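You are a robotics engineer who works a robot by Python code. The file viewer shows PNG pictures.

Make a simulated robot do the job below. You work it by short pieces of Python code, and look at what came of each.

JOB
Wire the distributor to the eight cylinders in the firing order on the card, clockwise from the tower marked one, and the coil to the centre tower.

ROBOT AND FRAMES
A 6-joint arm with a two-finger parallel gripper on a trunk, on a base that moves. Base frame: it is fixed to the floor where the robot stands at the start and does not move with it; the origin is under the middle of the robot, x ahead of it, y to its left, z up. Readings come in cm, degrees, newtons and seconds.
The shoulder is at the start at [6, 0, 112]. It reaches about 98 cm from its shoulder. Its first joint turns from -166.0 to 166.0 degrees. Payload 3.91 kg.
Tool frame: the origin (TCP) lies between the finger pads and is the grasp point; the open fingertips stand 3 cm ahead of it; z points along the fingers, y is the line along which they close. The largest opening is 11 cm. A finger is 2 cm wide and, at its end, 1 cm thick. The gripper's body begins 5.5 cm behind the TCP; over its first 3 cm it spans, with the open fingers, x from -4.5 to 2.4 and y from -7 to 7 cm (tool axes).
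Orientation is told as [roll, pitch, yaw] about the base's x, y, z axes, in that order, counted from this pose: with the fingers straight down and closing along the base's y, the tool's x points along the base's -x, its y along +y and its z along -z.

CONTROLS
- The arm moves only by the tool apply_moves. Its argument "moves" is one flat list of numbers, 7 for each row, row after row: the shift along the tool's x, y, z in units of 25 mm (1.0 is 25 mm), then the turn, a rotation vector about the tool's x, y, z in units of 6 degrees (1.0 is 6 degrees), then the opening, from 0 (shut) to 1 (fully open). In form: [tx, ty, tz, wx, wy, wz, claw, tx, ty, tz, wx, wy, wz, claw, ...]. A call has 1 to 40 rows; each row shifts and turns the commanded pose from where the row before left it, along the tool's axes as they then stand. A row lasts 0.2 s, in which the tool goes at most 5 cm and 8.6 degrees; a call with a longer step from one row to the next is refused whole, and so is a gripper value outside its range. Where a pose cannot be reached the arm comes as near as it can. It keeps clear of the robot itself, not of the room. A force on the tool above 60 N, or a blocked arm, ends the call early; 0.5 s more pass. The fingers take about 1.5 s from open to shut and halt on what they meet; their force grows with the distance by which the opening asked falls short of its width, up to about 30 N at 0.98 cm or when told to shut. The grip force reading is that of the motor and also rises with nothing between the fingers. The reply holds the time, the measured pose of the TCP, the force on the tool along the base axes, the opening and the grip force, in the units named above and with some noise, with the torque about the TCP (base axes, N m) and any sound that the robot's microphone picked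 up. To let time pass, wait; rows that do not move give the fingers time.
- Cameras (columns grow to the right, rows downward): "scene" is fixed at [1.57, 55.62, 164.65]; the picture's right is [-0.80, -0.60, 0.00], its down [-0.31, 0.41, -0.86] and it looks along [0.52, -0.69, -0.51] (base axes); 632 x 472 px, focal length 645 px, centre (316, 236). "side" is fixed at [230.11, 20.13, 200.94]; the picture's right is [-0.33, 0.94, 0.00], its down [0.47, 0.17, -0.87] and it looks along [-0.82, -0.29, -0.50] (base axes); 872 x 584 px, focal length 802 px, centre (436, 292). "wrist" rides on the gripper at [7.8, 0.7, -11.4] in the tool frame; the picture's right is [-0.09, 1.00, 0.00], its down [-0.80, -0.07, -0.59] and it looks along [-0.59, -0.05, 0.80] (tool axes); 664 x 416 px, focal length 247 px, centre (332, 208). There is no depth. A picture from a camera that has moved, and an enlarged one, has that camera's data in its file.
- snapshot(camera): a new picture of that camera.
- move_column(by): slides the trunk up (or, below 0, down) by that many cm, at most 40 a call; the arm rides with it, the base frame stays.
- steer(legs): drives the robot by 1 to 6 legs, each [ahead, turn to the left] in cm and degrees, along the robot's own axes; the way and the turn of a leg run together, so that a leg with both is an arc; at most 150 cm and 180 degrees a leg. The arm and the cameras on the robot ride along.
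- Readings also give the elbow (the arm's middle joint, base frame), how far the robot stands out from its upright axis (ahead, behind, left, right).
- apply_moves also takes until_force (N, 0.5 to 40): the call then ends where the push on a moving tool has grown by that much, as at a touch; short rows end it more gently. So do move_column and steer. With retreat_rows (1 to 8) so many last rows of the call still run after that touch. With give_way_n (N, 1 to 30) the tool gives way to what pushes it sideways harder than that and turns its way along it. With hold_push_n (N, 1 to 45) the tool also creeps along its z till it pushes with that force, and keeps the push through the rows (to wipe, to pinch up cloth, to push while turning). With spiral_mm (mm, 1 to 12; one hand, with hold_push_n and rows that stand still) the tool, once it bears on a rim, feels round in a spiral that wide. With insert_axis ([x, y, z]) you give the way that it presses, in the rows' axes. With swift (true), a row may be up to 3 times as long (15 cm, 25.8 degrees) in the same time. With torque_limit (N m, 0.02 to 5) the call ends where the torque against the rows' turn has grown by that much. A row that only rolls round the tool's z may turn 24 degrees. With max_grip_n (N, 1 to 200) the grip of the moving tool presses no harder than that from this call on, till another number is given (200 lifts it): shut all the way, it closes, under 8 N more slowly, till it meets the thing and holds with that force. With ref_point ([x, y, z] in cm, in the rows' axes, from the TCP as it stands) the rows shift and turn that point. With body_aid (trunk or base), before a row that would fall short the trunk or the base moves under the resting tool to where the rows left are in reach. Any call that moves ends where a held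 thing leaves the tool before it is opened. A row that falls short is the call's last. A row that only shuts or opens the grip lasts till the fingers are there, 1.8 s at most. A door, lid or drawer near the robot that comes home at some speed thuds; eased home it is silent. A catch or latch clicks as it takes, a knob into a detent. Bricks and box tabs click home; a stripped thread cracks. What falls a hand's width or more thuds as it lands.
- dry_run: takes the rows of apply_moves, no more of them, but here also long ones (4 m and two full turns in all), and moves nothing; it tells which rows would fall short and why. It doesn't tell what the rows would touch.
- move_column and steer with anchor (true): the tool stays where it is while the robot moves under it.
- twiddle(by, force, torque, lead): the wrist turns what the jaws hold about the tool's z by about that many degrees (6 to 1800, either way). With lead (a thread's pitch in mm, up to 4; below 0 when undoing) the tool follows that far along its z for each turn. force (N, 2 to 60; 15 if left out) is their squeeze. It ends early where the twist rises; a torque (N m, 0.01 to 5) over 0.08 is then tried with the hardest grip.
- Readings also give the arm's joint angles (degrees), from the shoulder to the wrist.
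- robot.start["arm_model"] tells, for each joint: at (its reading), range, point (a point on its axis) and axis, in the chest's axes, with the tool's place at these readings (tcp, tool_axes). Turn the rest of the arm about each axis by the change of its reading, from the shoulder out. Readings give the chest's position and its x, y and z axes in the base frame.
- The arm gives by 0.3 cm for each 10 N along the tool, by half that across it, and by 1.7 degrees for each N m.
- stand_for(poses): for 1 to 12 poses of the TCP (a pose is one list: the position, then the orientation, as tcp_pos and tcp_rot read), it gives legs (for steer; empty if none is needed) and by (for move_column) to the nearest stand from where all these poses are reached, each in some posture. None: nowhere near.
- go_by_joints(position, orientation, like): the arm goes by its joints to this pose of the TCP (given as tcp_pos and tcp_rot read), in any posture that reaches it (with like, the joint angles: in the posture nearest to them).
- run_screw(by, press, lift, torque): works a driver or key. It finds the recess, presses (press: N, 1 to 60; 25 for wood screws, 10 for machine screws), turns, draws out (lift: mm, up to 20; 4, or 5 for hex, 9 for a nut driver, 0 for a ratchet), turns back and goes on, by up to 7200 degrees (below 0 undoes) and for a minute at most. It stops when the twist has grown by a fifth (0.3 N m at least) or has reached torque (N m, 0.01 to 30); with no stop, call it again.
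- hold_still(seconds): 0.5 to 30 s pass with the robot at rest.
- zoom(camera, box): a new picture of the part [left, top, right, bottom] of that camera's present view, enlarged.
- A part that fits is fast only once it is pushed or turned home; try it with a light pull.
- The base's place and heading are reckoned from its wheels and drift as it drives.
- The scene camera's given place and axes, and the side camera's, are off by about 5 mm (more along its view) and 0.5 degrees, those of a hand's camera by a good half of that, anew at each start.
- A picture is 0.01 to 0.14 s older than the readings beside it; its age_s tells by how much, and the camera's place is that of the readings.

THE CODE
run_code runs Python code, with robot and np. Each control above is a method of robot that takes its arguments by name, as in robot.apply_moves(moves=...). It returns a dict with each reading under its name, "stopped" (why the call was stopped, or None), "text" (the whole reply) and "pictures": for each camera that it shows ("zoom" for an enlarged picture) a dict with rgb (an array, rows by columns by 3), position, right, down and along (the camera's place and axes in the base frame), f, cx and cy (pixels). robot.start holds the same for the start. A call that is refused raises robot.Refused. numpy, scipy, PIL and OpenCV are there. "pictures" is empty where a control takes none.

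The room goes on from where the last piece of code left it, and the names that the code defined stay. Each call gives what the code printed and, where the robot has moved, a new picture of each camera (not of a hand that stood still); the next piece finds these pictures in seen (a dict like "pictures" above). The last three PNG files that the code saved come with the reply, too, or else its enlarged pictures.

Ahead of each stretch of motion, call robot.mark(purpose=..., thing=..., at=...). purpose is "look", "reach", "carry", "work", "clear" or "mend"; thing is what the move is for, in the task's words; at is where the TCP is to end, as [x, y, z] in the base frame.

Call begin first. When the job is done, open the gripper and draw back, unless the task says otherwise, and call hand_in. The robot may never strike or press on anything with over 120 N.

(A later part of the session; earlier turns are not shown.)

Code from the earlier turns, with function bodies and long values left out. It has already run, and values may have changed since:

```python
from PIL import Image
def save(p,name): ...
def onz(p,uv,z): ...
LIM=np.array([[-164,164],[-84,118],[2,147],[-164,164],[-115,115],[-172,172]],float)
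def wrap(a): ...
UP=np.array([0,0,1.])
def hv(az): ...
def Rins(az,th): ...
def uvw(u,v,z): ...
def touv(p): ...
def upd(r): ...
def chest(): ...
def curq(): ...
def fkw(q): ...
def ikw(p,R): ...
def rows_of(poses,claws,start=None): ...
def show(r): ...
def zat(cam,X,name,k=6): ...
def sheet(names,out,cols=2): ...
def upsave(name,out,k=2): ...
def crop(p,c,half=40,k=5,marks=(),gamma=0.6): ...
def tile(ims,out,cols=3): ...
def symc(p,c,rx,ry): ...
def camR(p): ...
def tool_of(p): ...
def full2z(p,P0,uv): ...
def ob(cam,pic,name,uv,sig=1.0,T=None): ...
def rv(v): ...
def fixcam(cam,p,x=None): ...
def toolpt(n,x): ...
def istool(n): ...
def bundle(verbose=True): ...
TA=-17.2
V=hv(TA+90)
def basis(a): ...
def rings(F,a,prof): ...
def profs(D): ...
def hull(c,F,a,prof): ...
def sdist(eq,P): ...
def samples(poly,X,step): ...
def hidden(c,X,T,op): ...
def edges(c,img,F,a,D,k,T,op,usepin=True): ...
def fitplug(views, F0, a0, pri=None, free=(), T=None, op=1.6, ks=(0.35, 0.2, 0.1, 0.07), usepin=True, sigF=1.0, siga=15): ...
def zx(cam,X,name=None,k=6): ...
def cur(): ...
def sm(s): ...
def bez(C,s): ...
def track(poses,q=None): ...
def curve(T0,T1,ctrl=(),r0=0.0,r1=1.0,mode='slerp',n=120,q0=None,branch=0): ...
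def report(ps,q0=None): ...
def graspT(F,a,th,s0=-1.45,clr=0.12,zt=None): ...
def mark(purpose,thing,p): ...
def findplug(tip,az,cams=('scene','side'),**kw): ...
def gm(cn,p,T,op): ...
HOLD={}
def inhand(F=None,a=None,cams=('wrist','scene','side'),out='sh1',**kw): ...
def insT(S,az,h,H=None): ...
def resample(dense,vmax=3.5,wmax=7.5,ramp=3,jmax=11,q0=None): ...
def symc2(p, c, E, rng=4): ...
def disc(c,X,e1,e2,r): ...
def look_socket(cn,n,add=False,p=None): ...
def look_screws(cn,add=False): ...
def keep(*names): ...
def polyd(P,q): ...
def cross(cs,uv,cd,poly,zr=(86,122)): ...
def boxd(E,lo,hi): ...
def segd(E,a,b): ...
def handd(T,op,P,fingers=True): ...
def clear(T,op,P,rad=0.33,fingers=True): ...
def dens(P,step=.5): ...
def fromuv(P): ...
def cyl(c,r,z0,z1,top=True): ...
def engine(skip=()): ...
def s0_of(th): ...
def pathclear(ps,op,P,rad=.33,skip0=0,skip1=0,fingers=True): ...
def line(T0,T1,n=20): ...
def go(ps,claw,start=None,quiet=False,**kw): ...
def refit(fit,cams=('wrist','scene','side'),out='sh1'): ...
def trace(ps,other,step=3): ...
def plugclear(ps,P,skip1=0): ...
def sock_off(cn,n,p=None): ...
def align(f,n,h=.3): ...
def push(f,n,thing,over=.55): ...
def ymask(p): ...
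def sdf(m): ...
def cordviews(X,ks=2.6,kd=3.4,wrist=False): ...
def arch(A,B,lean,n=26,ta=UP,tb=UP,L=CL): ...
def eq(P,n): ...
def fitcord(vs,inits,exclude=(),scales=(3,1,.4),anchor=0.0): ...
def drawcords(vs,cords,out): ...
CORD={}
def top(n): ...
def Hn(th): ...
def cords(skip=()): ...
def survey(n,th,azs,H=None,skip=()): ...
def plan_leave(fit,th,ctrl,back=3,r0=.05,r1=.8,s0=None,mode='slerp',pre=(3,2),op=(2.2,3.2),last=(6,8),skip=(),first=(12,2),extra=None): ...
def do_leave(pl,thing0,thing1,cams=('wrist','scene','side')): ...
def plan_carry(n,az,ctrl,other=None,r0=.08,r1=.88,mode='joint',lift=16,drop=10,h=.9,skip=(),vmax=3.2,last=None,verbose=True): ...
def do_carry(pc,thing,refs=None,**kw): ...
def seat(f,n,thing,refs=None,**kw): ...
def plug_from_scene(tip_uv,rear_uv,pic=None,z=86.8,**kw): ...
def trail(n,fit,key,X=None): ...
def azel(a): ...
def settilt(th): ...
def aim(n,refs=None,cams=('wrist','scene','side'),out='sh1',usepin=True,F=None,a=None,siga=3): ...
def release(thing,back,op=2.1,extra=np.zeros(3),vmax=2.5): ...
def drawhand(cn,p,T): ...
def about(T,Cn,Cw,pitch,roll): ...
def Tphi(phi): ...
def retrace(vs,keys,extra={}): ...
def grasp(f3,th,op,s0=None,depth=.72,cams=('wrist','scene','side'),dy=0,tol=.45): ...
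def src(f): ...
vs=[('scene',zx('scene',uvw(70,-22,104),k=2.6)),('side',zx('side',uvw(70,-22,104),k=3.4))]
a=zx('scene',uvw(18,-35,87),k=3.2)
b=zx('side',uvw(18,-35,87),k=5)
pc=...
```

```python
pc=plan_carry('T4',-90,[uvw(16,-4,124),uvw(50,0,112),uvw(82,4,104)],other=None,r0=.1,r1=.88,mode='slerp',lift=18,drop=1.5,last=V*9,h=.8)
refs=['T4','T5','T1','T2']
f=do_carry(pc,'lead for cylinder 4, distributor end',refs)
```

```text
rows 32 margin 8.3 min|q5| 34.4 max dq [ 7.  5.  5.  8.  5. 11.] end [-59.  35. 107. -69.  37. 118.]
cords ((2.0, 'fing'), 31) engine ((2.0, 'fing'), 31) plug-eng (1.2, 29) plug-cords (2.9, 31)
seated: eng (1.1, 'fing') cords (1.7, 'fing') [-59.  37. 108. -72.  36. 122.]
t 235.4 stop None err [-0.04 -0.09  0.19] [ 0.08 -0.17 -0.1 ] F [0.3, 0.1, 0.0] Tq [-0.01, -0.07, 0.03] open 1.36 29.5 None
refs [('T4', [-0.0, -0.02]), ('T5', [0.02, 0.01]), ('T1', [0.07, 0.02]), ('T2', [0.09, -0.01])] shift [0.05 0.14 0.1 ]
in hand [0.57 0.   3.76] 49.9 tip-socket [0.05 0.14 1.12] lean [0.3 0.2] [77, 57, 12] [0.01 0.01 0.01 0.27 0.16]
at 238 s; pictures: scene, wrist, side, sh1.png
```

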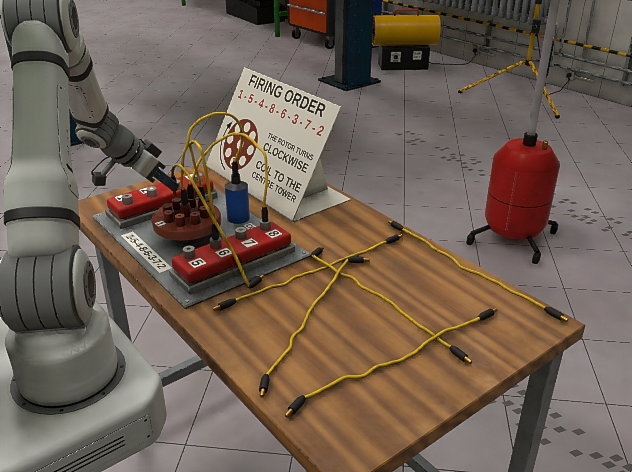

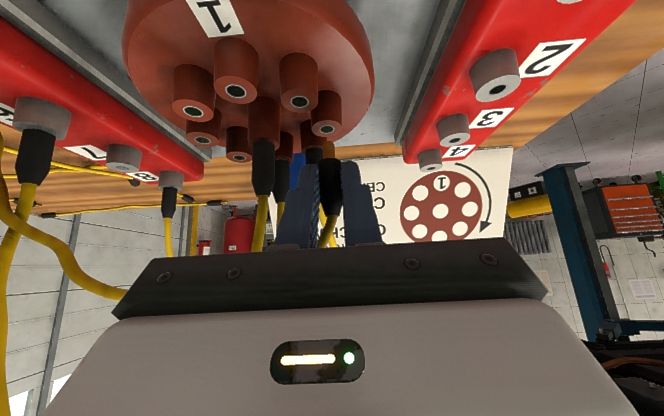

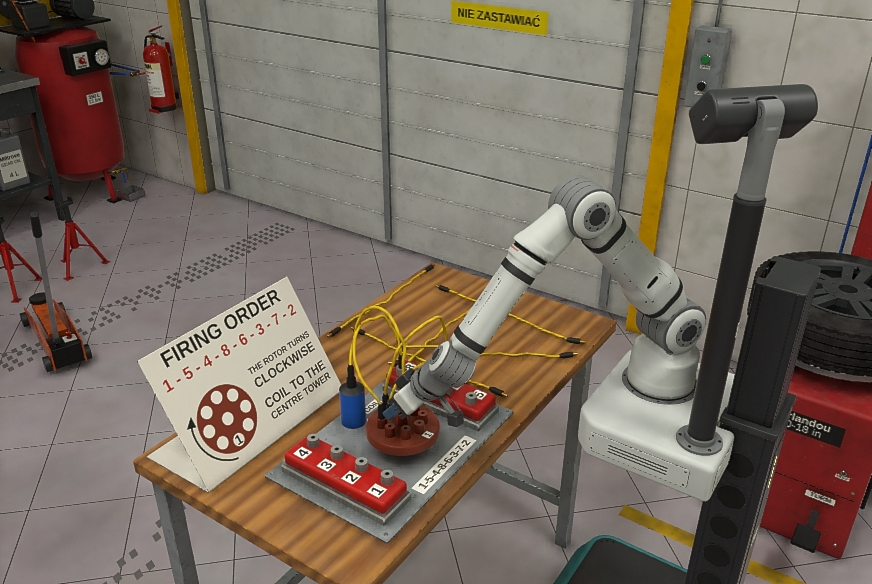

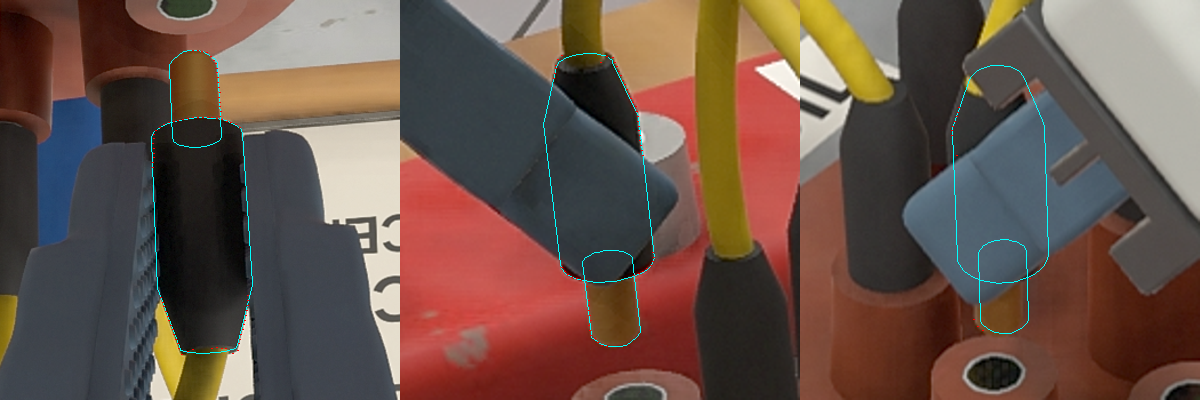

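```python
a=zx('scene',uvw(52,-18,88),k=6);b=zx('scene',uvw(65,-18,100),k=3)
tile([Image.fromarray(np.asarray(x['rgb']).astype(np.uint8)) for x in (a,b)],'sh3',2)
za=a
c=zx('side',uvw(60,-18,97),k=5);save(c,'sh2.png')
```

```text
at 243 s; pictures: sh3.png, sh2.png
```

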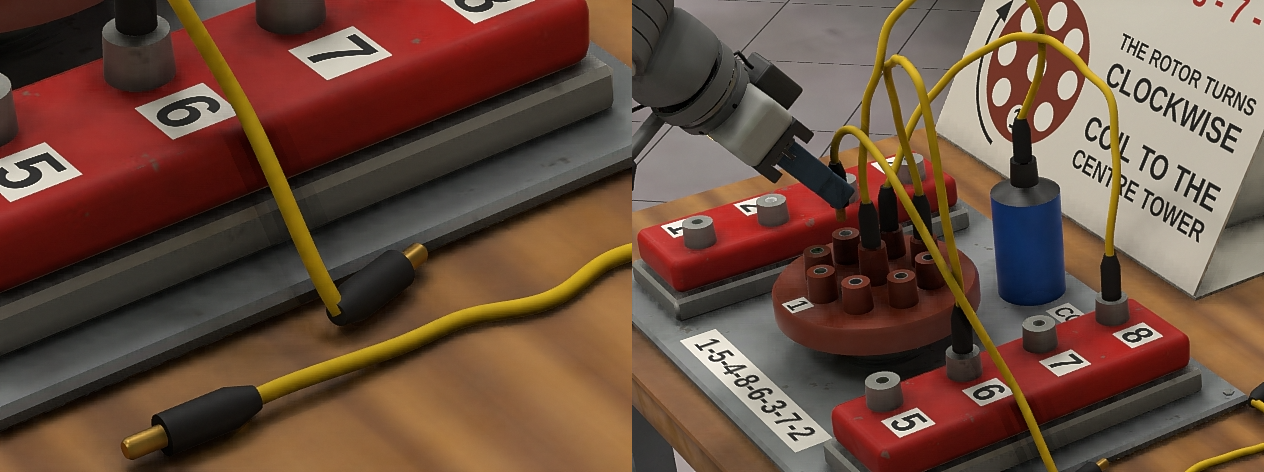

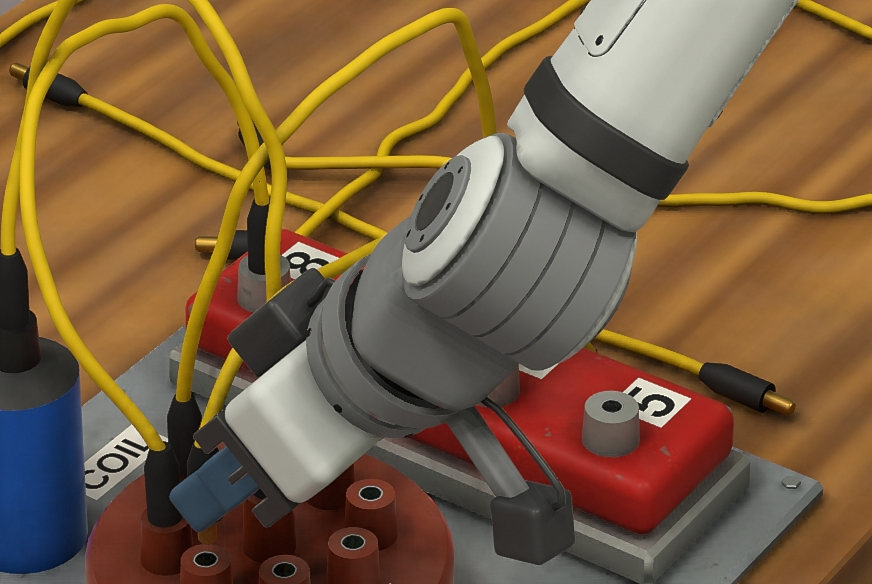

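```python
ok,f=seat(f,'T4','lead for cylinder 4, distributor end',refs)
```

```text
t 248.6 stop None err [0.02 0.11 0.1 ] [ 0.04  0.05 -0.03] F [-0.5, -0.8, -0.1] Tq [-0.06, -0.03, 0.04] open 1.36 30.6 None
refs [('T5', [-0.05, 0.02]), ('T1', [-0.05, 0.02]), ('T2', [-0.06, 0.01])] shift [ 0.05 -0.02 -0.01]
in hand [0.58 0.   3.75] 49.6 tip-socket [ 0.04 -0.02  0.31] lean [0.5 0.5] [79, 55, 12] [0.01 0.02 0.01 0.35 0.18]
t 254.7 stop None err [0.07 0.12 0.05] [-0.26  0.03 -0.1 ] F [-2.4, -1.5, 2.6] Tq [-0.1, 0.09, -0.01] open 1.36 29.4 None
t 256.2 stop None err [0.21 0.08 0.53] [-0.84  0.25 -0.12] F [-5.3, -1.4, 11.7] Tq [-0.25, 0.23, -0.08] open 1.36 29.8 snap
in hand F [ 0.81 -0.08  3.78] tilt 43.6 yaw -0.4 sd [0.01 0.03 0.01 0.66 0.35] [70, 49, 13]
face [ 0.1   0.2  -0.13] [ 75.3 -84.3] SNAP
at 256 s; pictures: scene, wrist, side, sh2.png, sh1.png
```

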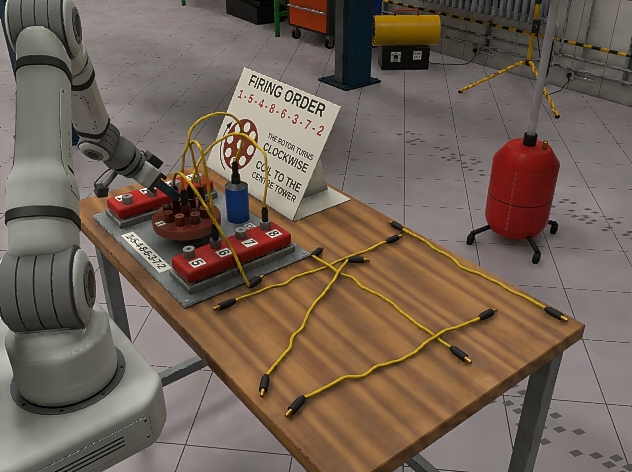

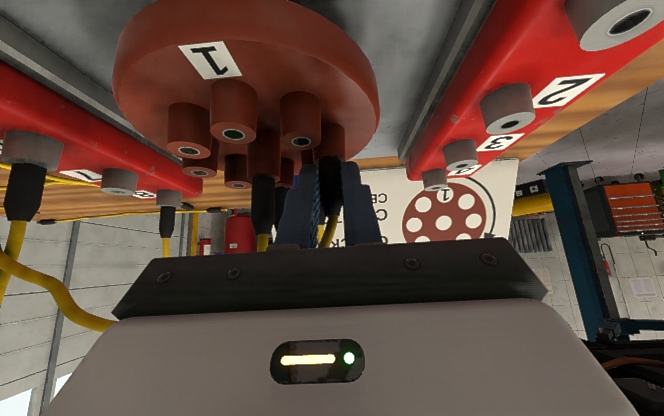

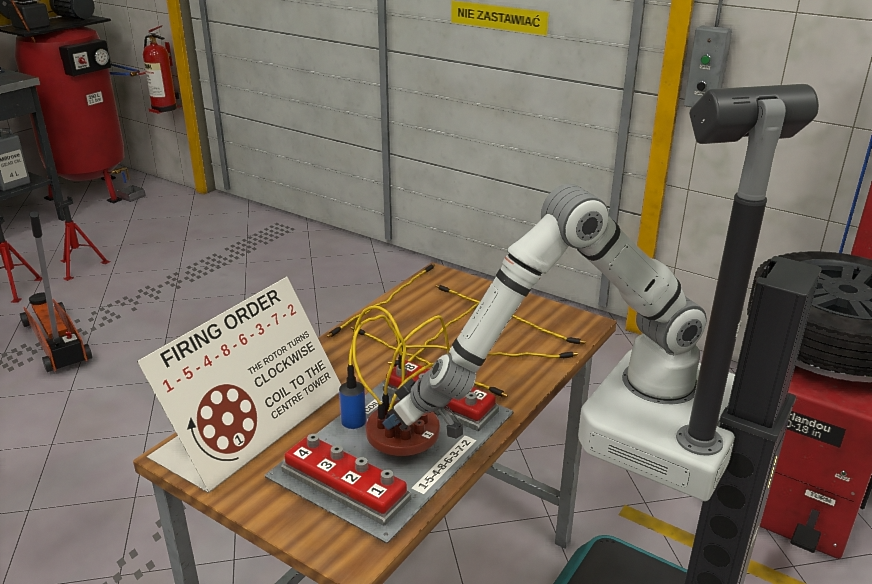

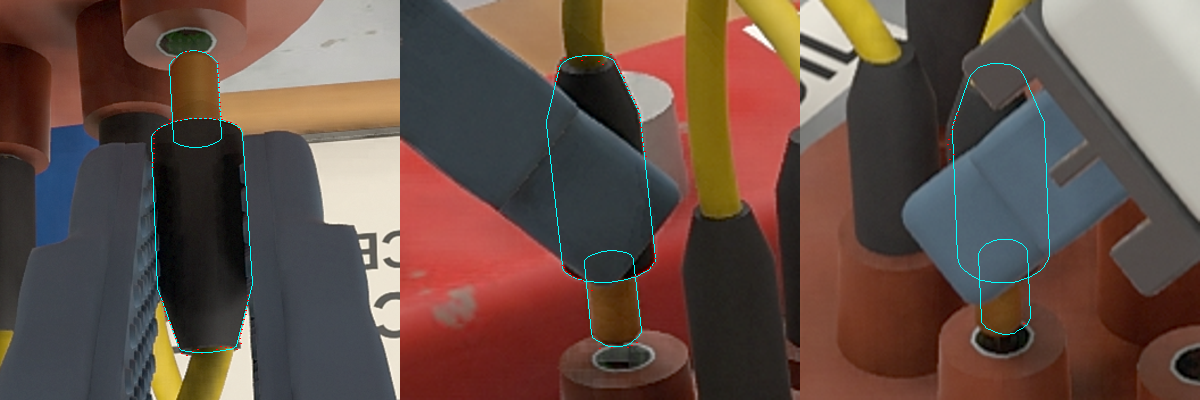

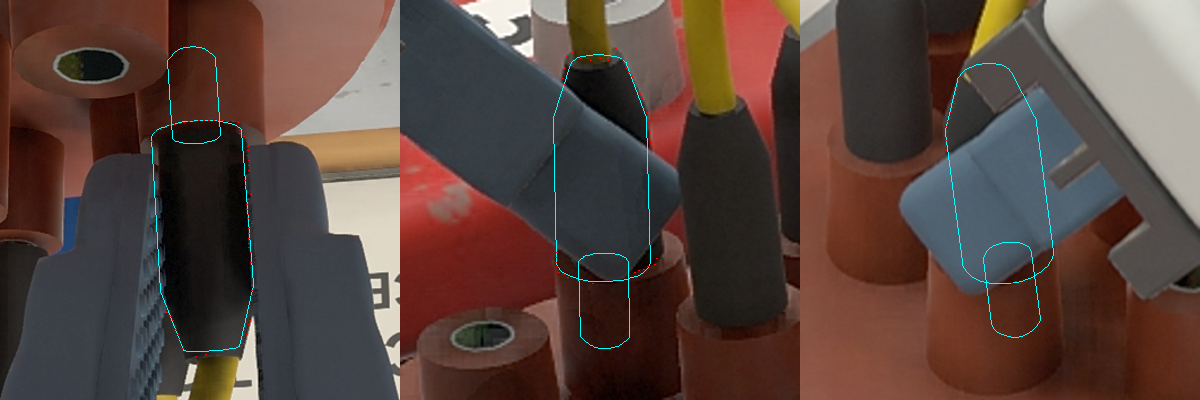

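```python
za=zx('scene',uvw(50,-18,87),k=6);save(za,'sh3.png')
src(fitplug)
```

```text
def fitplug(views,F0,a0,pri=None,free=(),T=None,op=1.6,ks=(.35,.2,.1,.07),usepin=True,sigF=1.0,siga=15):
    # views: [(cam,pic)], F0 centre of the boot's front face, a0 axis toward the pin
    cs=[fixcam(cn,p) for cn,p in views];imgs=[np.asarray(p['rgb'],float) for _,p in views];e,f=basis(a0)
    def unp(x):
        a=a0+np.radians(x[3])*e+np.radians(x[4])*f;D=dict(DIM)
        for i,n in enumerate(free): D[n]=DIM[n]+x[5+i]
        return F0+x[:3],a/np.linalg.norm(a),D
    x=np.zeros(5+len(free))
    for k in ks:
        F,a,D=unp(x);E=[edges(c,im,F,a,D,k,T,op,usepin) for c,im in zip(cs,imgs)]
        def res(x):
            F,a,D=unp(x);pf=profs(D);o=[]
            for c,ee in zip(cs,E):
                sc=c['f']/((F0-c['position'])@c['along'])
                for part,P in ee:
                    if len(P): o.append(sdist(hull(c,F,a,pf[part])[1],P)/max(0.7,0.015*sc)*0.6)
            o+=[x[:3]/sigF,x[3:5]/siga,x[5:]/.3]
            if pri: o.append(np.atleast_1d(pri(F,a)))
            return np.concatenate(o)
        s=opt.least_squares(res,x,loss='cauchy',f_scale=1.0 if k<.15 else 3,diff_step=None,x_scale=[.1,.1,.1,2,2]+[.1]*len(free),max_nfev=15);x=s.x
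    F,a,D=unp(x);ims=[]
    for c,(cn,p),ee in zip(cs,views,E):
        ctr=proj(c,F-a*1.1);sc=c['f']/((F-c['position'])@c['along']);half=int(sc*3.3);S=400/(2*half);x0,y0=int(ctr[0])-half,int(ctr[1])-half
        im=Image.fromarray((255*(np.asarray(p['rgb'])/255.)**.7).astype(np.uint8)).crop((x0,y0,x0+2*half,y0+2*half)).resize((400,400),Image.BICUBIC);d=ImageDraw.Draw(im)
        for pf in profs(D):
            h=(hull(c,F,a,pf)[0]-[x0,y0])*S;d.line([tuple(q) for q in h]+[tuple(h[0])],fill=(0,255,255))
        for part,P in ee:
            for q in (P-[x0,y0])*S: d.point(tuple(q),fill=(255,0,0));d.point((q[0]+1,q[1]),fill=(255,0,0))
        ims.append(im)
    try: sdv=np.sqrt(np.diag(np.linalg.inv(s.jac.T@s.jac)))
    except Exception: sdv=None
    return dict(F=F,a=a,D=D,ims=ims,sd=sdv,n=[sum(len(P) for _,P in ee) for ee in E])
at 256 s; pictures: sh3.png
```

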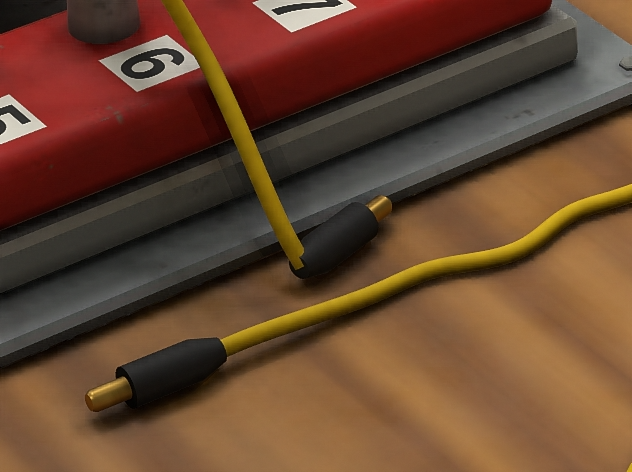

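```python
c=fixcam('scene',za)
tip=onz(c,(387,204),86.8);rear=onz(c,(300,264),86.8);print(touv(tip),touv(rear),np.linalg.norm(tip-rear))
a0=(tip-rear)/np.linalg.norm(tip-rear)
fit=fitplug([('scene',za)],tip-a0*1.42,a0,pri=lambda F,a:[(F[2]-86.78)/.05,a[2]/.1],usepin=False,ks=(.4,.25,.12,.07))
print(touv(fit['F']),azel(fit['a'])[0]-TA,azel(fit['a'])[1],fit['sd']);tile(fit['ims'],'sh1')
# plate edge: bottom line and top line
for nm,pts,z in (('bottom',[(0,366),(240,270),(450,181),(630,105)],86.0),('top',[(0,354),(240,259),(450,170),(630,95)],86.6),('top',[(0,354),(240,259),(450,170),(630,95)],86.8)):
    print(nm,z,[touv(onz(c,p,z)).round(2).tolist() for p in pts])
print('A cord',[touv(onz(c,p,86.35)).round(1).tolist() for p in [(230,345),(320,313),(420,272),(510,255),(570,215)]])
im=Image.fromarray(np.asarray(za['rgb']).astype(np.uint8)).crop((220,150,440,310)).resize((1100,800),Image.BICUBIC);im=Image.fromarray((255*(np.asarray(im)/255.)**.6).astype(np.uint8));im.save('sh3.png')
```

```text
[ 50.21 -21.23  86.8 ] [ 48.99 -16.73  86.8 ] 4.6597091660764764
[ 49.97 -19.95  86.78] -66.1 4.3 [0.05 0.06 0.05 0.73 0.77]
bottom 86.0 [[51.2, -5.99, 86.0], [50.97, -15.46, 86.0], [51.03, -24.52, 86.0], [51.06, -32.81, 86.0]]
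top 86.6 [[51.05, -5.97, 86.6], [50.8, -15.39, 86.6], [50.87, -24.43, 86.6], [50.87, -32.67, 86.6]]
top 86.8 [[50.8, -5.85, 86.8], [50.55, -15.24, 86.8], [50.62, -24.27, 86.8], [50.62, -32.48, 86.8]]
A cord [[47.0, -12.6, 86.4], [46.6, -16.0, 86.4], [46.5, -20.1, 86.4], [45.4, -23.2, 86.4], [46.1, -26.4, 86.4]]
at 256 s; pictures: sh1.png, sh3.png
```

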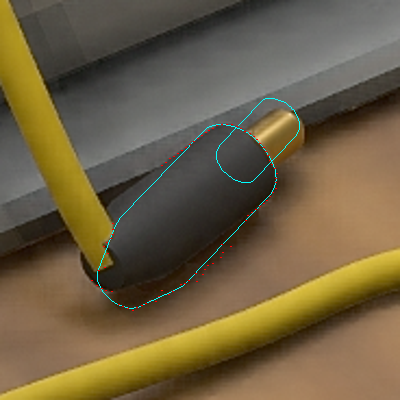

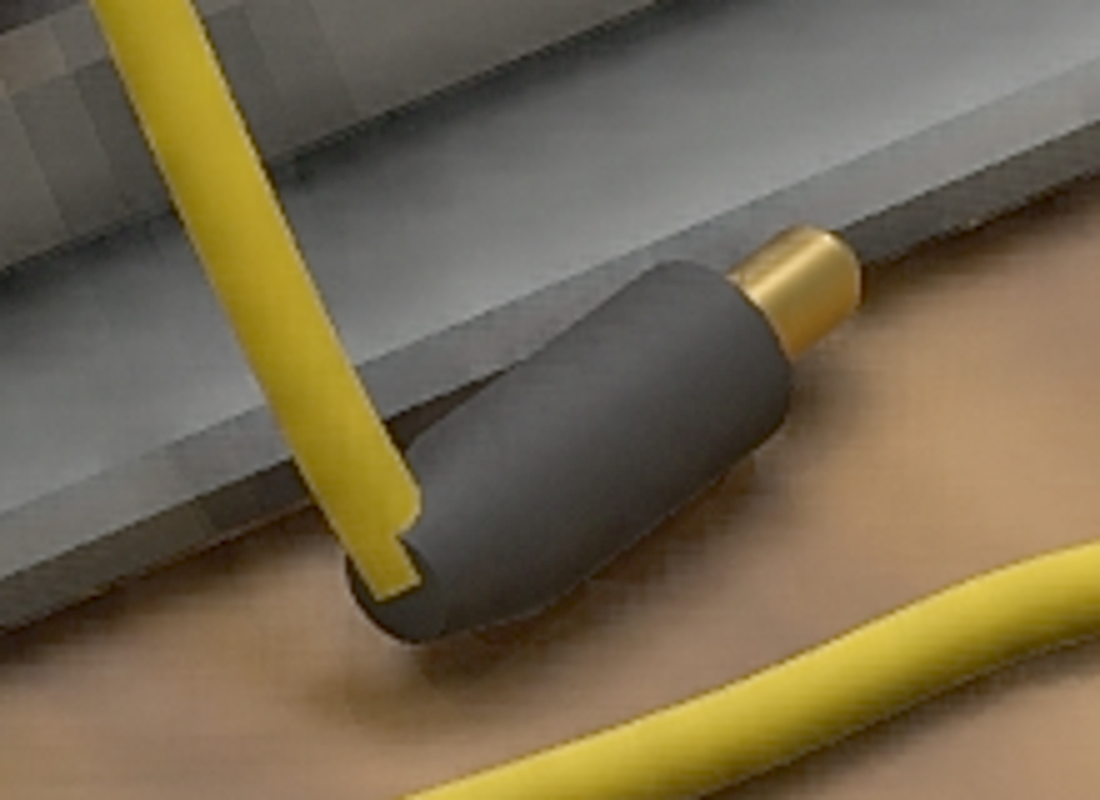

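```python
tip=onz(c,(386,205),86.45)
for zr in (86.8,87.2,87.6,88,88.5):
    rear=onz(c,(299,268),zr);print(zr,touv(tip).round(2),touv(rear).round(2),np.linalg.norm(tip-rear).round(2),wrap(azel(tip-rear)[0]-TA),azel(tip-rear)[1])
ims=[];fits=[]
for zr in (87.0,87.6,88.2):
    rear=onz(c,(299,268),zr);a0=(tip-rear)/np.linalg.norm(tip-rear)
    fit=fitplug([('scene',za)],tip-a0*1.42,a0,pri=lambda F,a:[(F[2]-86.78)/.1],usepin=True,ks=(.12,.08,.06),siga=6)
    print(touv(fit['F']),azel(fit['a'])[0]-TA,azel(fit['a'])[1],fit['sd'],fit['n']);ims+=fit['ims'];fits.append(fit)
tile(ims,'sh1')
```

```text
86.8 [ 50.62 -21.44  86.45] [ 48.81 -16.57  86.8 ] 5.21 -69.7 -3.9
87.2 [ 50.62 -21.44  86.45] [ 48.32 -16.28  87.2 ] 5.7 -66.0 -7.6
87.6 [ 50.62 -21.44  86.45] [ 47.83 -15.98  87.6 ] 6.24 -62.89999999999999 -10.6
88 [ 50.62 -21.44  86.45] [ 47.34 -15.69  88.  ] 6.8 -60.3 -13.2
88.5 [ 50.62 -21.44  86.45] [ 46.72 -15.32  88.5 ] 7.54 -57.599999999999994 -15.8
[ 49.86 -19.9   86.8 ] -73.0 -1.8 [0.1  0.12 0.1  0.66 0.55] [93]
[ 49.96 -20.11  86.77] -63.8 -10.7 [0.1  0.11 0.1  0.49 0.73] [65]
[ 50.01 -20.24  86.77] -58.3 -14.9 [0.1  0.12 0.1  1.46 1.5 ] [55]
at 256 s; pictures: sh1.png
```

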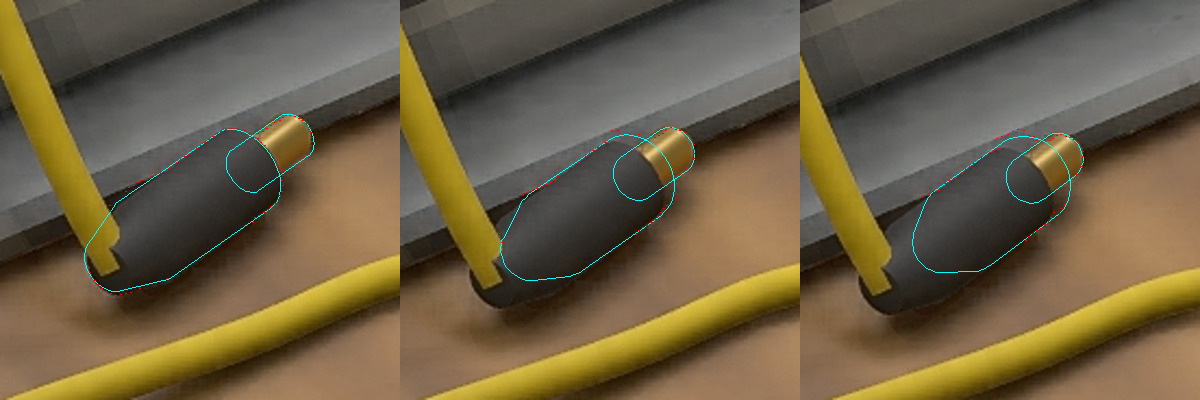

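```python
fit=fits[0];fit['a']=hv(azel(fit['a'])[0])
B=fit['F']-fit['a']*3.5
CORD['4']=eq(np.vstack([top('T4'),fromuv(np.array([(78,-16,102),(75,-14.8,104.5),(70,-14,104),(64,-14,101),(58,-14.3,97),(53,-15.3,92)])),B]),26)
vs=cordviews(uvw(66,-20,102),wrist=True)
retrace(vs,['8','C','6','4'])
drawcords(vs,CORD,'sh2')
P=CORD['4'];print(touv(P)[-9:].round(1).tolist())
for th in (10,15,20,25,30):
    Tg=graspT(fit['F'],fit['a'],th,s0_of(th));o=handd(Tg,2.3,dens(P)[:-2]);s=ikw(*Tg);print(th,{k:round(float(v.min())-.33,1) for k,v in o.items()},'eng',clear(Tg,3,engine(),0),[x.round(0) for x in s[:2]])
for th in (10,15,20,25): survey('c4',th,[-110,-120,-130])
```

```text
8 [245] [[59.0, -28.0, 97.0], [60.0, -29.0, 102.0], [61.0, -30.0, 106.0], [65.0, -31.0, 109.0], [70.0, -31.0, 110.0], [74.0, -29.0, 109.0], [78.0, -27.0, 107.0], [79.0, -24.0, 103.0], [78.0, -21.0, 99.0]]
C [347] [[75.0, -17.0, 99.0], [74.0, -17.0, 104.0], [73.0, -17.0, 108.0], [72.0, -18.0, 113.0], [71.0, -22.0, 116.0], [71.0, -26.0, 116.0], [72.0, -30.0, 113.0], [72.0, -31.0, 108.0], [74.0, -31.0, 104.0]]
6 [265] [[59.0, -16.0, 97.0], [59.0, -15.0, 102.0], [60.0, -15.0, 107.0], [61.0, -15.0, 111.0], [65.0, -16.0, 114.0], [68.0, -18.0, 112.0], [71.0, -20.0, 109.0], [72.0, -21.0, 104.0], [74.0, -22.0, 100.0]]
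4 [271] [[79.0, -17.0, 98.0], [77.0, -16.0, 103.0], [72.0, -15.0, 104.0], [68.0, -15.0, 104.0], [63.0, -15.0, 102.0], [60.0, -16.0, 98.0], [57.0, -17.0, 95.0], [53.0, -16.0, 92.0], [50.0, -16.0, 88.0]]
[[58.2, -16.5, 95.9], [57.0, -16.6, 94.8], [55.7, -16.6, 93.8], [54.3, -16.6, 92.9], [52.9, -16.4, 92.0], [51.6, -16.3, 90.9], [50.6, -16.3, 89.7], [49.6, -16.4, 88.3], [48.8, -16.6, 86.8]]
10 {'fing': -0.5, 'body': 0.8, 'box': 4.5, 'flange': 6.8, 'wrist': 9.7, 'cam': 10.2} eng (2.2, 'fing') [array([ -19.,   35.,  126.,   -3.,    9., -174.]), array([-19.,  35., 126., 177.,  -9.,   6.])]
15 {'fing': -0.7, 'body': 1.0, 'box': 4.7, 'flange': 7.0, 'wrist': 10.1, 'cam': 10.0} eng (2.1, 'body') [array([ -19.,   34.,  129.,  -29.,    2., -148.]), array([-19.,  34., 129., 151.,  -2.,  32.])]
20 {'fing': -1.0, 'body': 1.2, 'box': 5.0, 'flange': 7.2, 'wrist': 10.7, 'cam': 9.9} eng (1.8, 'body') [array([ -19.,   34.,  133., -171.,    7.,   -6.]), array([-19.,  34., 133.,   9.,  -7., 174.])]
25 {'fing': -1.0, 'body': 1.6, 'box': 5.3, 'flange': 7.4, 'wrist': 11.3, 'cam': 9.8} eng (1.6, 'body') [array([ -20.,   34.,  136., -175.,   15.,   -2.]), array([-20.,  34., 136.,   5., -15., 178.])]
30 {'fing': -1.0, 'body': 2.0, 'box': 5.5, 'flange': 7.7, 'wrist': 12.0, 'cam': 9.9} eng (1.5, 'body') [array([ -20.,   35.,  138., -176.,   23.,   -1.]), array([-20.,  35., 138.,   4., -23., 179.])]
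c4 10 -110 eng (0.4, 'cam') noF (0.4, 'cam') cord (7.8, 'body') [-63.  75.  54. -86.  79. 128.]
c4 10 -120 eng (0.6, 'body') noF (0.6, 'body') cord (9.3, 'body') [-63.  84.  33. -79.  89. 117.]
c4 10 -130 eng (1.0, 'body') noF (1.0, 'body') cord (10.9, 'body') None
c4 15 -110 eng (-0.4, 'cam') noF (-0.4, 'cam') cord (7.8, 'body') [-63.  73.  55. -82.  76. 126.]
c4 15 -120 eng (1.4, 'fing') noF (1.4, 'body') cord (9.3, 'body') [-63.  82.  36. -75.  86. 117.]
c4 15 -130 eng (1.3, 'fing') noF (1.6, 'body') cord (10.9, 'body') None
c4 20 -110 eng (-0.6, 'cam') noF (-0.6, 'cam') cord (7.8, 'body') [-62.  71.  56. -78.  73. 123.]
c4 20 -120 eng (1.7, 'fing') noF (2.0, 'cam') cord (9.3, 'body') [-63.  79.  38. -71.  84. 116.]
c4 20 -130 eng (1.6, 'fing') noF (2.2, 'body') cord (10.8, 'body') None
c4 25 -110 eng (0.2, 'cam') noF (0.2, 'cam') cord (7.8, 'body') [-62.  69.  56. -73.  70. 121.]
c4 25 -120 eng (2.0, 'fing') noF (2.5, 'cam') cord (9.3, 'body') [-62.  77.  39. -66.  81. 115.]
c4 25 -130 eng (1.8, 'fing') noF (2.8, 'body') cord (10.7, 'body') None
at 256 s; pictures: sh2.png
```

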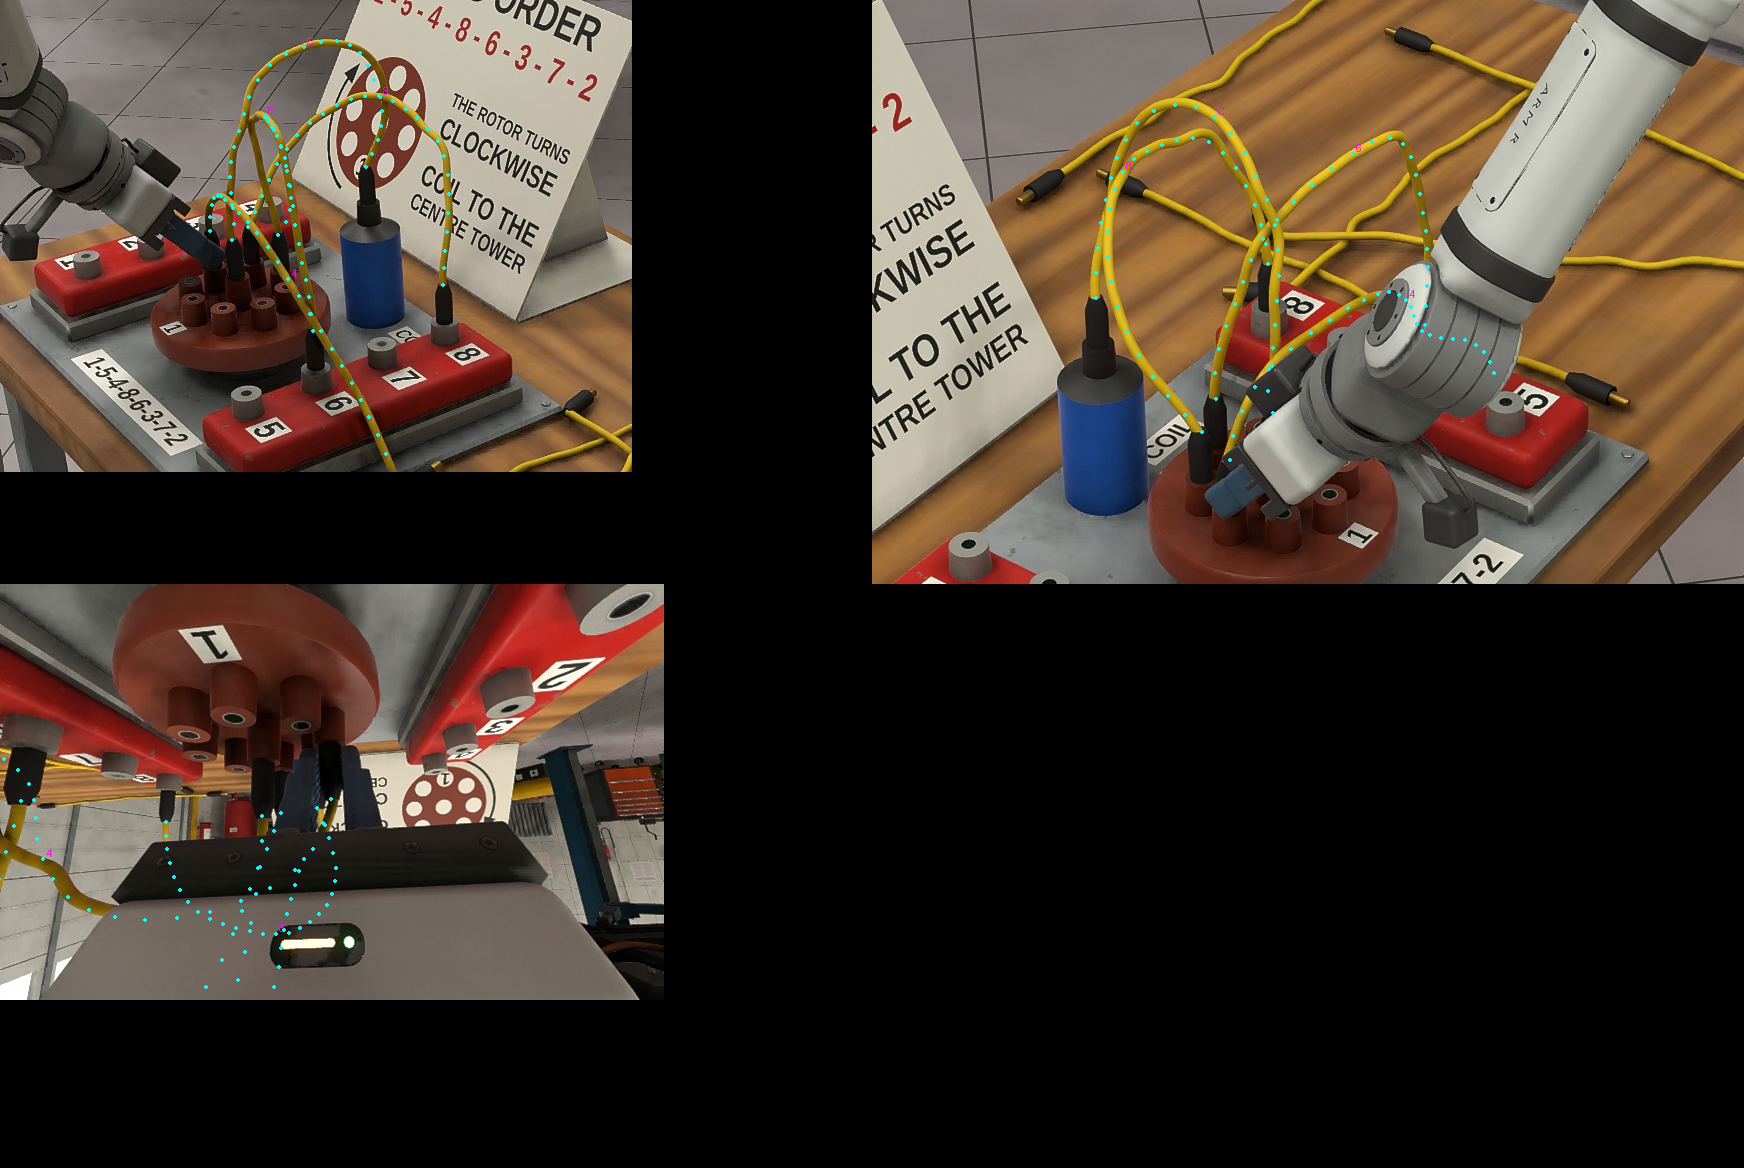

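```python
for az in (-76,-80,-84):
  for th in (13,15,17,19):
    a=hv(TA+az);Tg=graspT(fit['F'],a,th,s0_of(th));o=[]
    for dz in (0,2,4):
        s=ikw(Tg[0]+UP*dz,Tg[1]);s=[x for x in s if x[4]>0];o.append(s[0][3:].round(0).tolist())
    print(az,th,o,round(float(handd(Tg,1.8,dens(CORD['4'])[:-2])['fing'].min())-.33,1))
```

```text
-76 13 [[-18.0, 5.0, -156.0], [-11.0, 7.0, -163.0], [-8.0, 10.0, -166.0]] -0.6
-76 15 [[-49.0, 2.0, -125.0], [-22.0, 5.0, -152.0], [-13.0, 7.0, -161.0]] -0.6
-76 17 [[-130.0, 3.0, -44.0], [-59.0, 2.0, -115.0], [-25.0, 5.0, -149.0]] -0.7
-76 19 [[-155.0, 5.0, -18.0], [-132.0, 3.0, -42.0], [-65.0, 2.0, -109.0]] -0.8
-80 13 [[-27.0, 5.0, -142.0], [-18.0, 8.0, -151.0], [-14.0, 11.0, -156.0]] -0.5
-80 15 [[-59.0, 3.0, -110.0], [-33.0, 5.0, -137.0], [-22.0, 8.0, -148.0]] -0.6
-80 17 [[-112.0, 4.0, -57.0], [-66.0, 4.0, -103.0], [-37.0, 6.0, -132.0]] -0.8
-80 19 [[-140.0, 6.0, -29.0], [-113.0, 4.0, -56.0], [-70.0, 4.0, -99.0]] -0.8
-84 13 [[-34.0, 6.0, -131.0], [-24.0, 9.0, -141.0], [-18.0, 11.0, -147.0]] -0.5
-84 15 [[-62.0, 5.0, -103.0], [-40.0, 6.0, -125.0], [-28.0, 9.0, -137.0]] -0.6
-84 17 [[-100.0, 5.0, -64.0], [-68.0, 5.0, -97.0], [-44.0, 7.0, -120.0]] -0.7
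-84 19 [[-126.0, 7.0, -38.0], [-101.0, 5.0, -63.0], [-71.0, 6.0, -94.0]] -0.8
at 256 s; pictures: none, as the robot has not moved
```

```python
fitE1=fit
g=dict(fit);g['a']=hv(TA-80)
pl=plan_leave(g,14,[uvw(76,4,112),uvw(48,2,112)],back=3,r0=.15,r1=.85,mode='joint',pre=(0,4.5),op=(2.2,2.3),last=(0,12),first=(12,0))
for T in pl['ps'][::3]+[pl['ps'][-1]]:
    print(touv(T[0]).round(1),'cam',touv(T[0]+T[1]@np.array([8.5,.7,-12.3])).round(0),'z',np.round([wrap(azel(T[1][:,2])[0]-TA),azel(T[1][:,2])[1]]),clear(T,2.3,cords()))
print(robot.dry_run(moves=rows_of(pl['ps'][:40],np.full(len(pl['ps'][:40]),.2),start=cur()))['text'])
```

```text
rows 34 margin 12.3 min|q5| 9.9 max dq [ 3.  5.  3.  4.  3. 11.] end [ -20.   28.  129.  -16.   10. -154.]
cords ((0.5, 'fing'), 33) engine ((2.8, 'fing'), 32) end cords (-0.7, 'fing') end eng (2.0, 'body')
[[-60.0, 36.0, 108.0, -71.0, 36.0, 120.0], [-67.0, 20.0, 118.0, -57.0, 43.0, 100.0], [-64.0, 11.0, 125.0, -43.0, 43.0, 50.0], [-56.0, 5.0, 130.0, -32.0, 41.0, -2.0], [-45.0, 3.0, 134.0, -23.0, 36.0, -56.0], [-33.0, 5.0, 135.0, -15.0, 29.0, -111.0], [-22.0, 19.0, 131.0, -10.0, 17.0, -159.0]]
[ 79.2 -13.9  99. ] cam [ 80.   0. 103.] z [-90. -50.] (1.0, 'fing')
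[ 78.1  -8.  104.9] cam [ 79.   6. 109.] z [-90. -50.] (5.0, 'fing')
[ 74.   -4.1 107.9] cam [ 72.  10. 113.] z [-94. -54.] (7.9, 'fing')
[ 70.1  -2.7 109. ] cam [ 66.  10. 116.] z [-97. -59.] (9.0, 'fing')
[ 66.5  -2.5 109.4] cam [ 60.   7. 119.] z [-100.  -64.] (9.3, 'fing')
[ 63.   -2.9 109.4] cam [ 56.   3. 121.] z [-102.  -68.] (9.1, 'fing')
[ 59.7  -4.  109. ] cam [ 52.  -2. 122.] z [-101.  -72.] (7.8, 'fing')
[ 56.7  -5.7 108.2] cam [ 50.  -7. 121.] z [-97. -74.] (6.3, 'body')
[ 53.9  -8.1 106.8] cam [ 49. -12. 120.] z [-91. -76.] (5.0, 'body')
[ 51.5 -11.3 104.6] cam [ 49. -17. 118.] z [-84. -76.] (4.1, 'body')
[ 49.7 -16.2  99.4] cam [ 50. -21. 113.] z [-80. -76.] (3.8, 'body')
[ 49.5 -17.9  93.8] cam [ 50. -23. 108.] z [-80. -76.] (0.5, 'fing')
[ 49.5 -17.9  93.8] cam [ 50. -23. 108.] z [-80. -76.] (0.5, 'fing')
every row is in reach
at 256 s; pictures: scene, wrist, side
```

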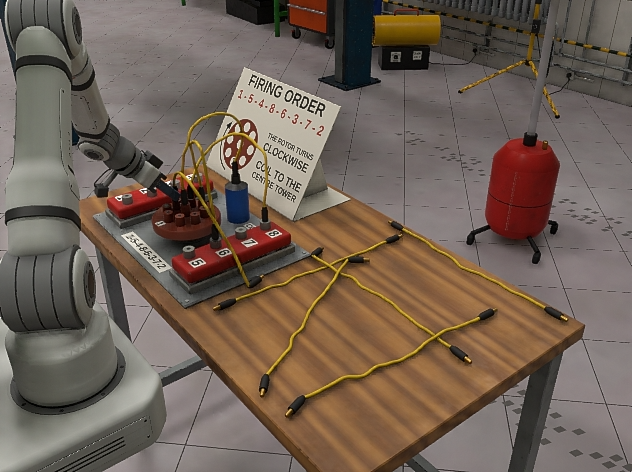

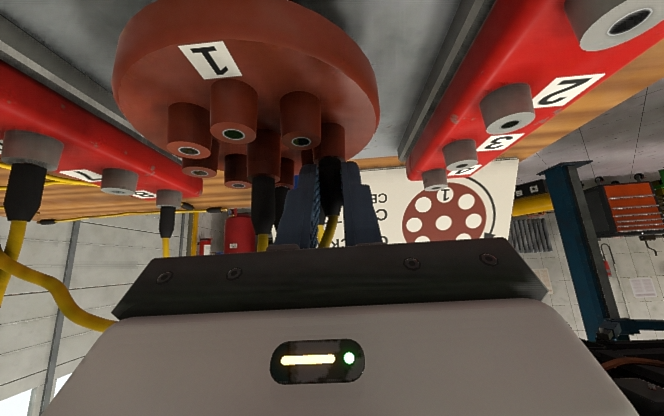

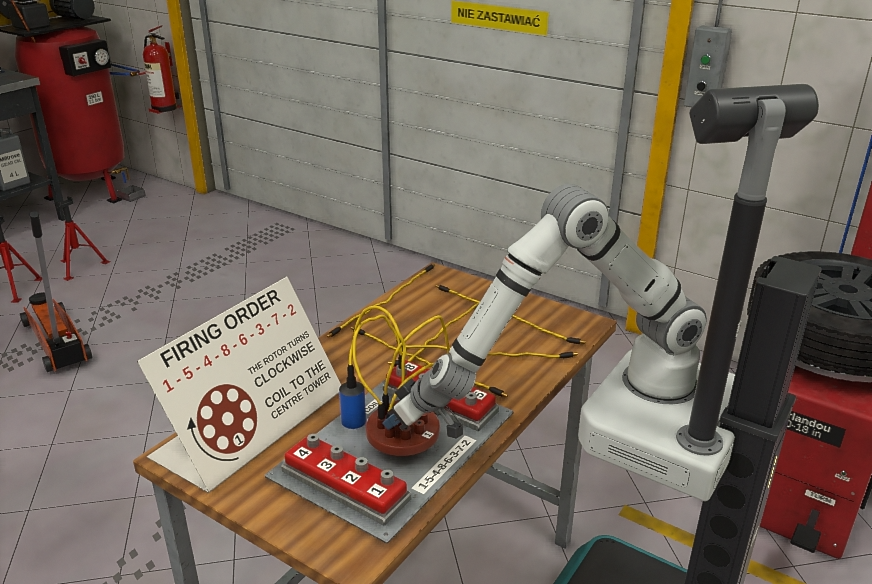

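```python
pl=plan_leave(g,14,[uvw(76,4,112),uvw(46,2,112),uvw(46,-20,108)],back=3,r0=.15,r1=.85,mode='joint',pre=(0,4.5),op=(2.2,2.3),last=(-3,11),first=(12,0))
print([clear(T,2.3,cords())[0] for T in pl['ps']])
pl['fit']=fitE1
if pl['ok']: f3=do_leave(pl,'lead for cylinder 4, distributor end','lead for cylinder 4, cylinder end',cams=('wrist','scene'))
```

```text
rows 35 margin 9.8 min|q5| 9.9 max dq [ 2.  5.  3.  4.  4. 11.] end [ -20.   28.  129.  -16.   10. -154.]
cords ((0.5, 'fing'), 34) engine ((2.8, 'fing'), 33) end cords (-0.7, 'fing') end eng (2.0, 'body')
[[-60.0, 36.0, 108.0, -71.0, 36.0, 120.0], [-67.0, 20.0, 119.0, -58.0, 43.0, 102.0], [-63.0, 11.0, 126.0, -44.0, 43.0, 52.0], [-54.0, 5.0, 130.0, -33.0, 40.0, -1.0], [-43.0, 2.0, 133.0, -23.0, 37.0, -54.0], [-31.0, 4.0, 133.0, -14.0, 32.0, -108.0], [-20.0, 15.0, 129.0, -7.0, 22.0, -160.0]]
[1.0, 1.2, 2.9, 4.8, 6.3, 7.1, 7.6, 8.0, 8.3, 8.5, 8.6, 8.7, 8.7, 8.7, 8.5, 8.1, 7.7, 7.3, 7.0, 6.7, 6.5, 6.3, 6.1, 5.9, 5.7, 5.5, 5.4, 5.4, 5.4, 5.3, 5.2, 4.4, 2.1, 0.9, 0.5]
t 257.1 stop None err [ 0.07  0.08 -0.11] [-0.34 -0.09 -0.11] F [-0.4, -0.5, -1.0] Tq [0.03, -0.01, 0.04] open 2.17 0.0 None
t 264.4 stop None err [ 0.07 -0.09 -0.13] [-0.24 -0.25 -0.14] F [0.0, 0.5, 0.1] Tq [-0.01, -0.02, 0.0] open 2.25 0.1 None
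moved [0.   0.01 0.08] F [ 79.41 -27.19  86.88] [-88.4   6.5] [89, 82] [0.01 0.01 0.02 0.32 0.82]
at 264 s; pictures: scene, wrist, side, sh1.png, wz.png
```

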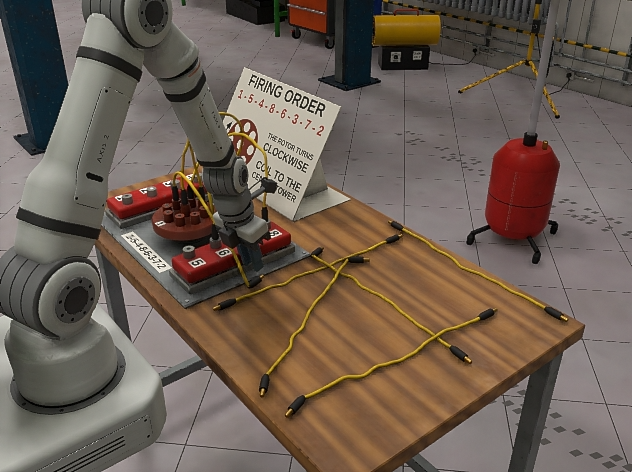

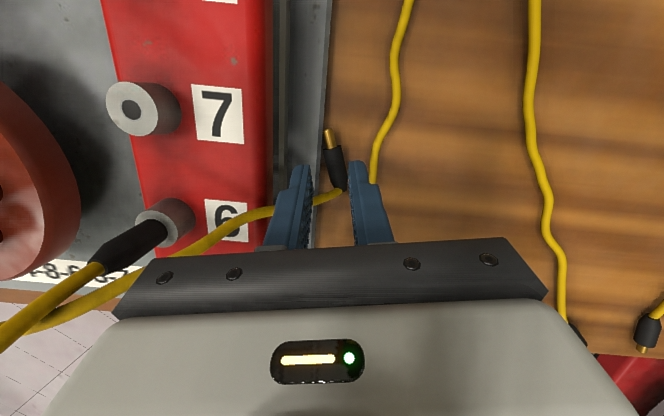

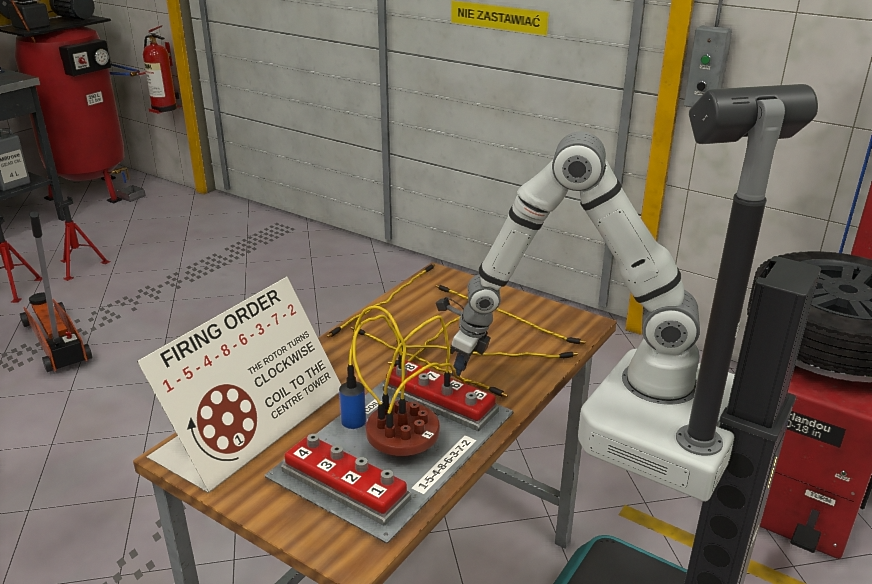

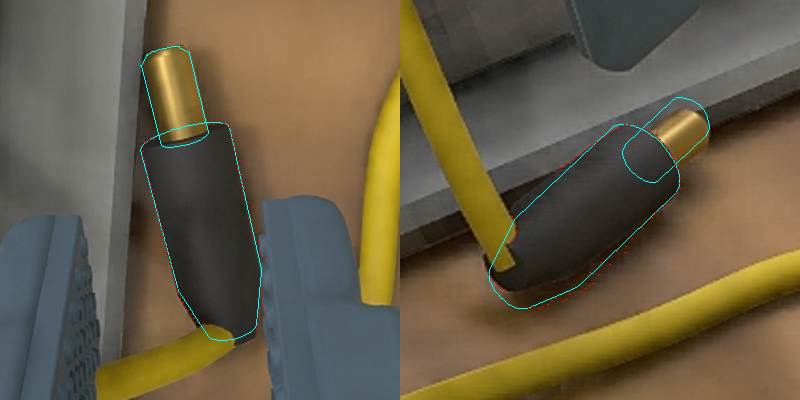

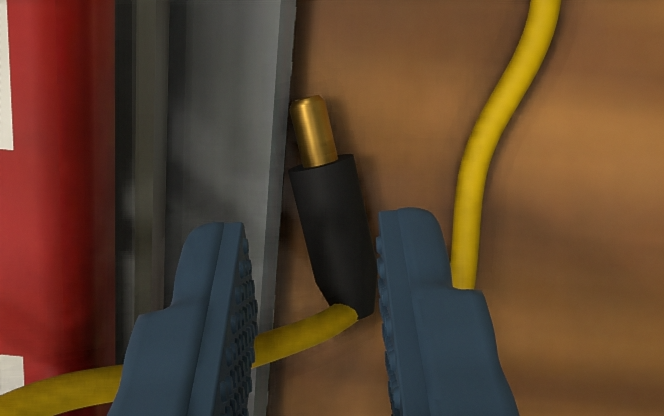

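```python
T=cur();vs=[(cn,zx(cn,fitE1['F']-fitE1['a'],k=(3.5 if cn=='wrist' else 6))) for cn in ('wrist','scene')]
f3=fitplug(vs,fitE1['F'],hv(TA-72),T=T,op=2.25,usepin=True,ks=(.15,.1,.07),pri=lambda F,a:[a[2]/.01,(F[2]-86.78)/.05]);print(touv(f3['F']),azel(f3['a'])[0]-TA,azel(f3['a'])[1],f3['n']);tile(f3['ims'],'sh1');save(vs[0][1],'wz.png')
cw=fixcam('wrist',vs[0][1])
print('edge',[touv(onz(cw,p,86.4)).round(2).tolist() for p in [(296,5),(288,120),(279,250),(268,400)]])
print('top',[touv(onz(cw,p,86.8)).round(2).tolist() for p in [(281,5),(272,120),(262,250),(251,400)]])
print('A',[touv(onz(cw,p,86.33)).round(2).tolist() for p in [(540,15),(500,100),(472,170),(465,230),(464,280)]])
print('cam',touv(cw['position']),'tcp',touv(T[0]))
```

```text
[ 49.85 -19.89  86.81] -71.39999999999999 -1.1 [126, 93]
edge [[50.68, -23.09, 86.4], [50.67, -20.73, 86.4], [50.66, -17.78, 86.4], [50.67, -13.89, 86.4]]
top [[50.97, -23.06, 86.8], [51.0, -20.75, 86.8], [51.03, -17.84, 86.8], [51.07, -14.03, 86.8]]
A [[45.52, -23.35, 86.33], [46.07, -21.58, 86.33], [46.44, -20.02, 86.33], [46.39, -18.65, 86.33], [46.23, -17.45, 86.33]]
cam [ 49.59 -22.93 106.22] tcp [ 49.6  -18.    93.64]
at 264 s; pictures: sh1.png, wz.png
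```

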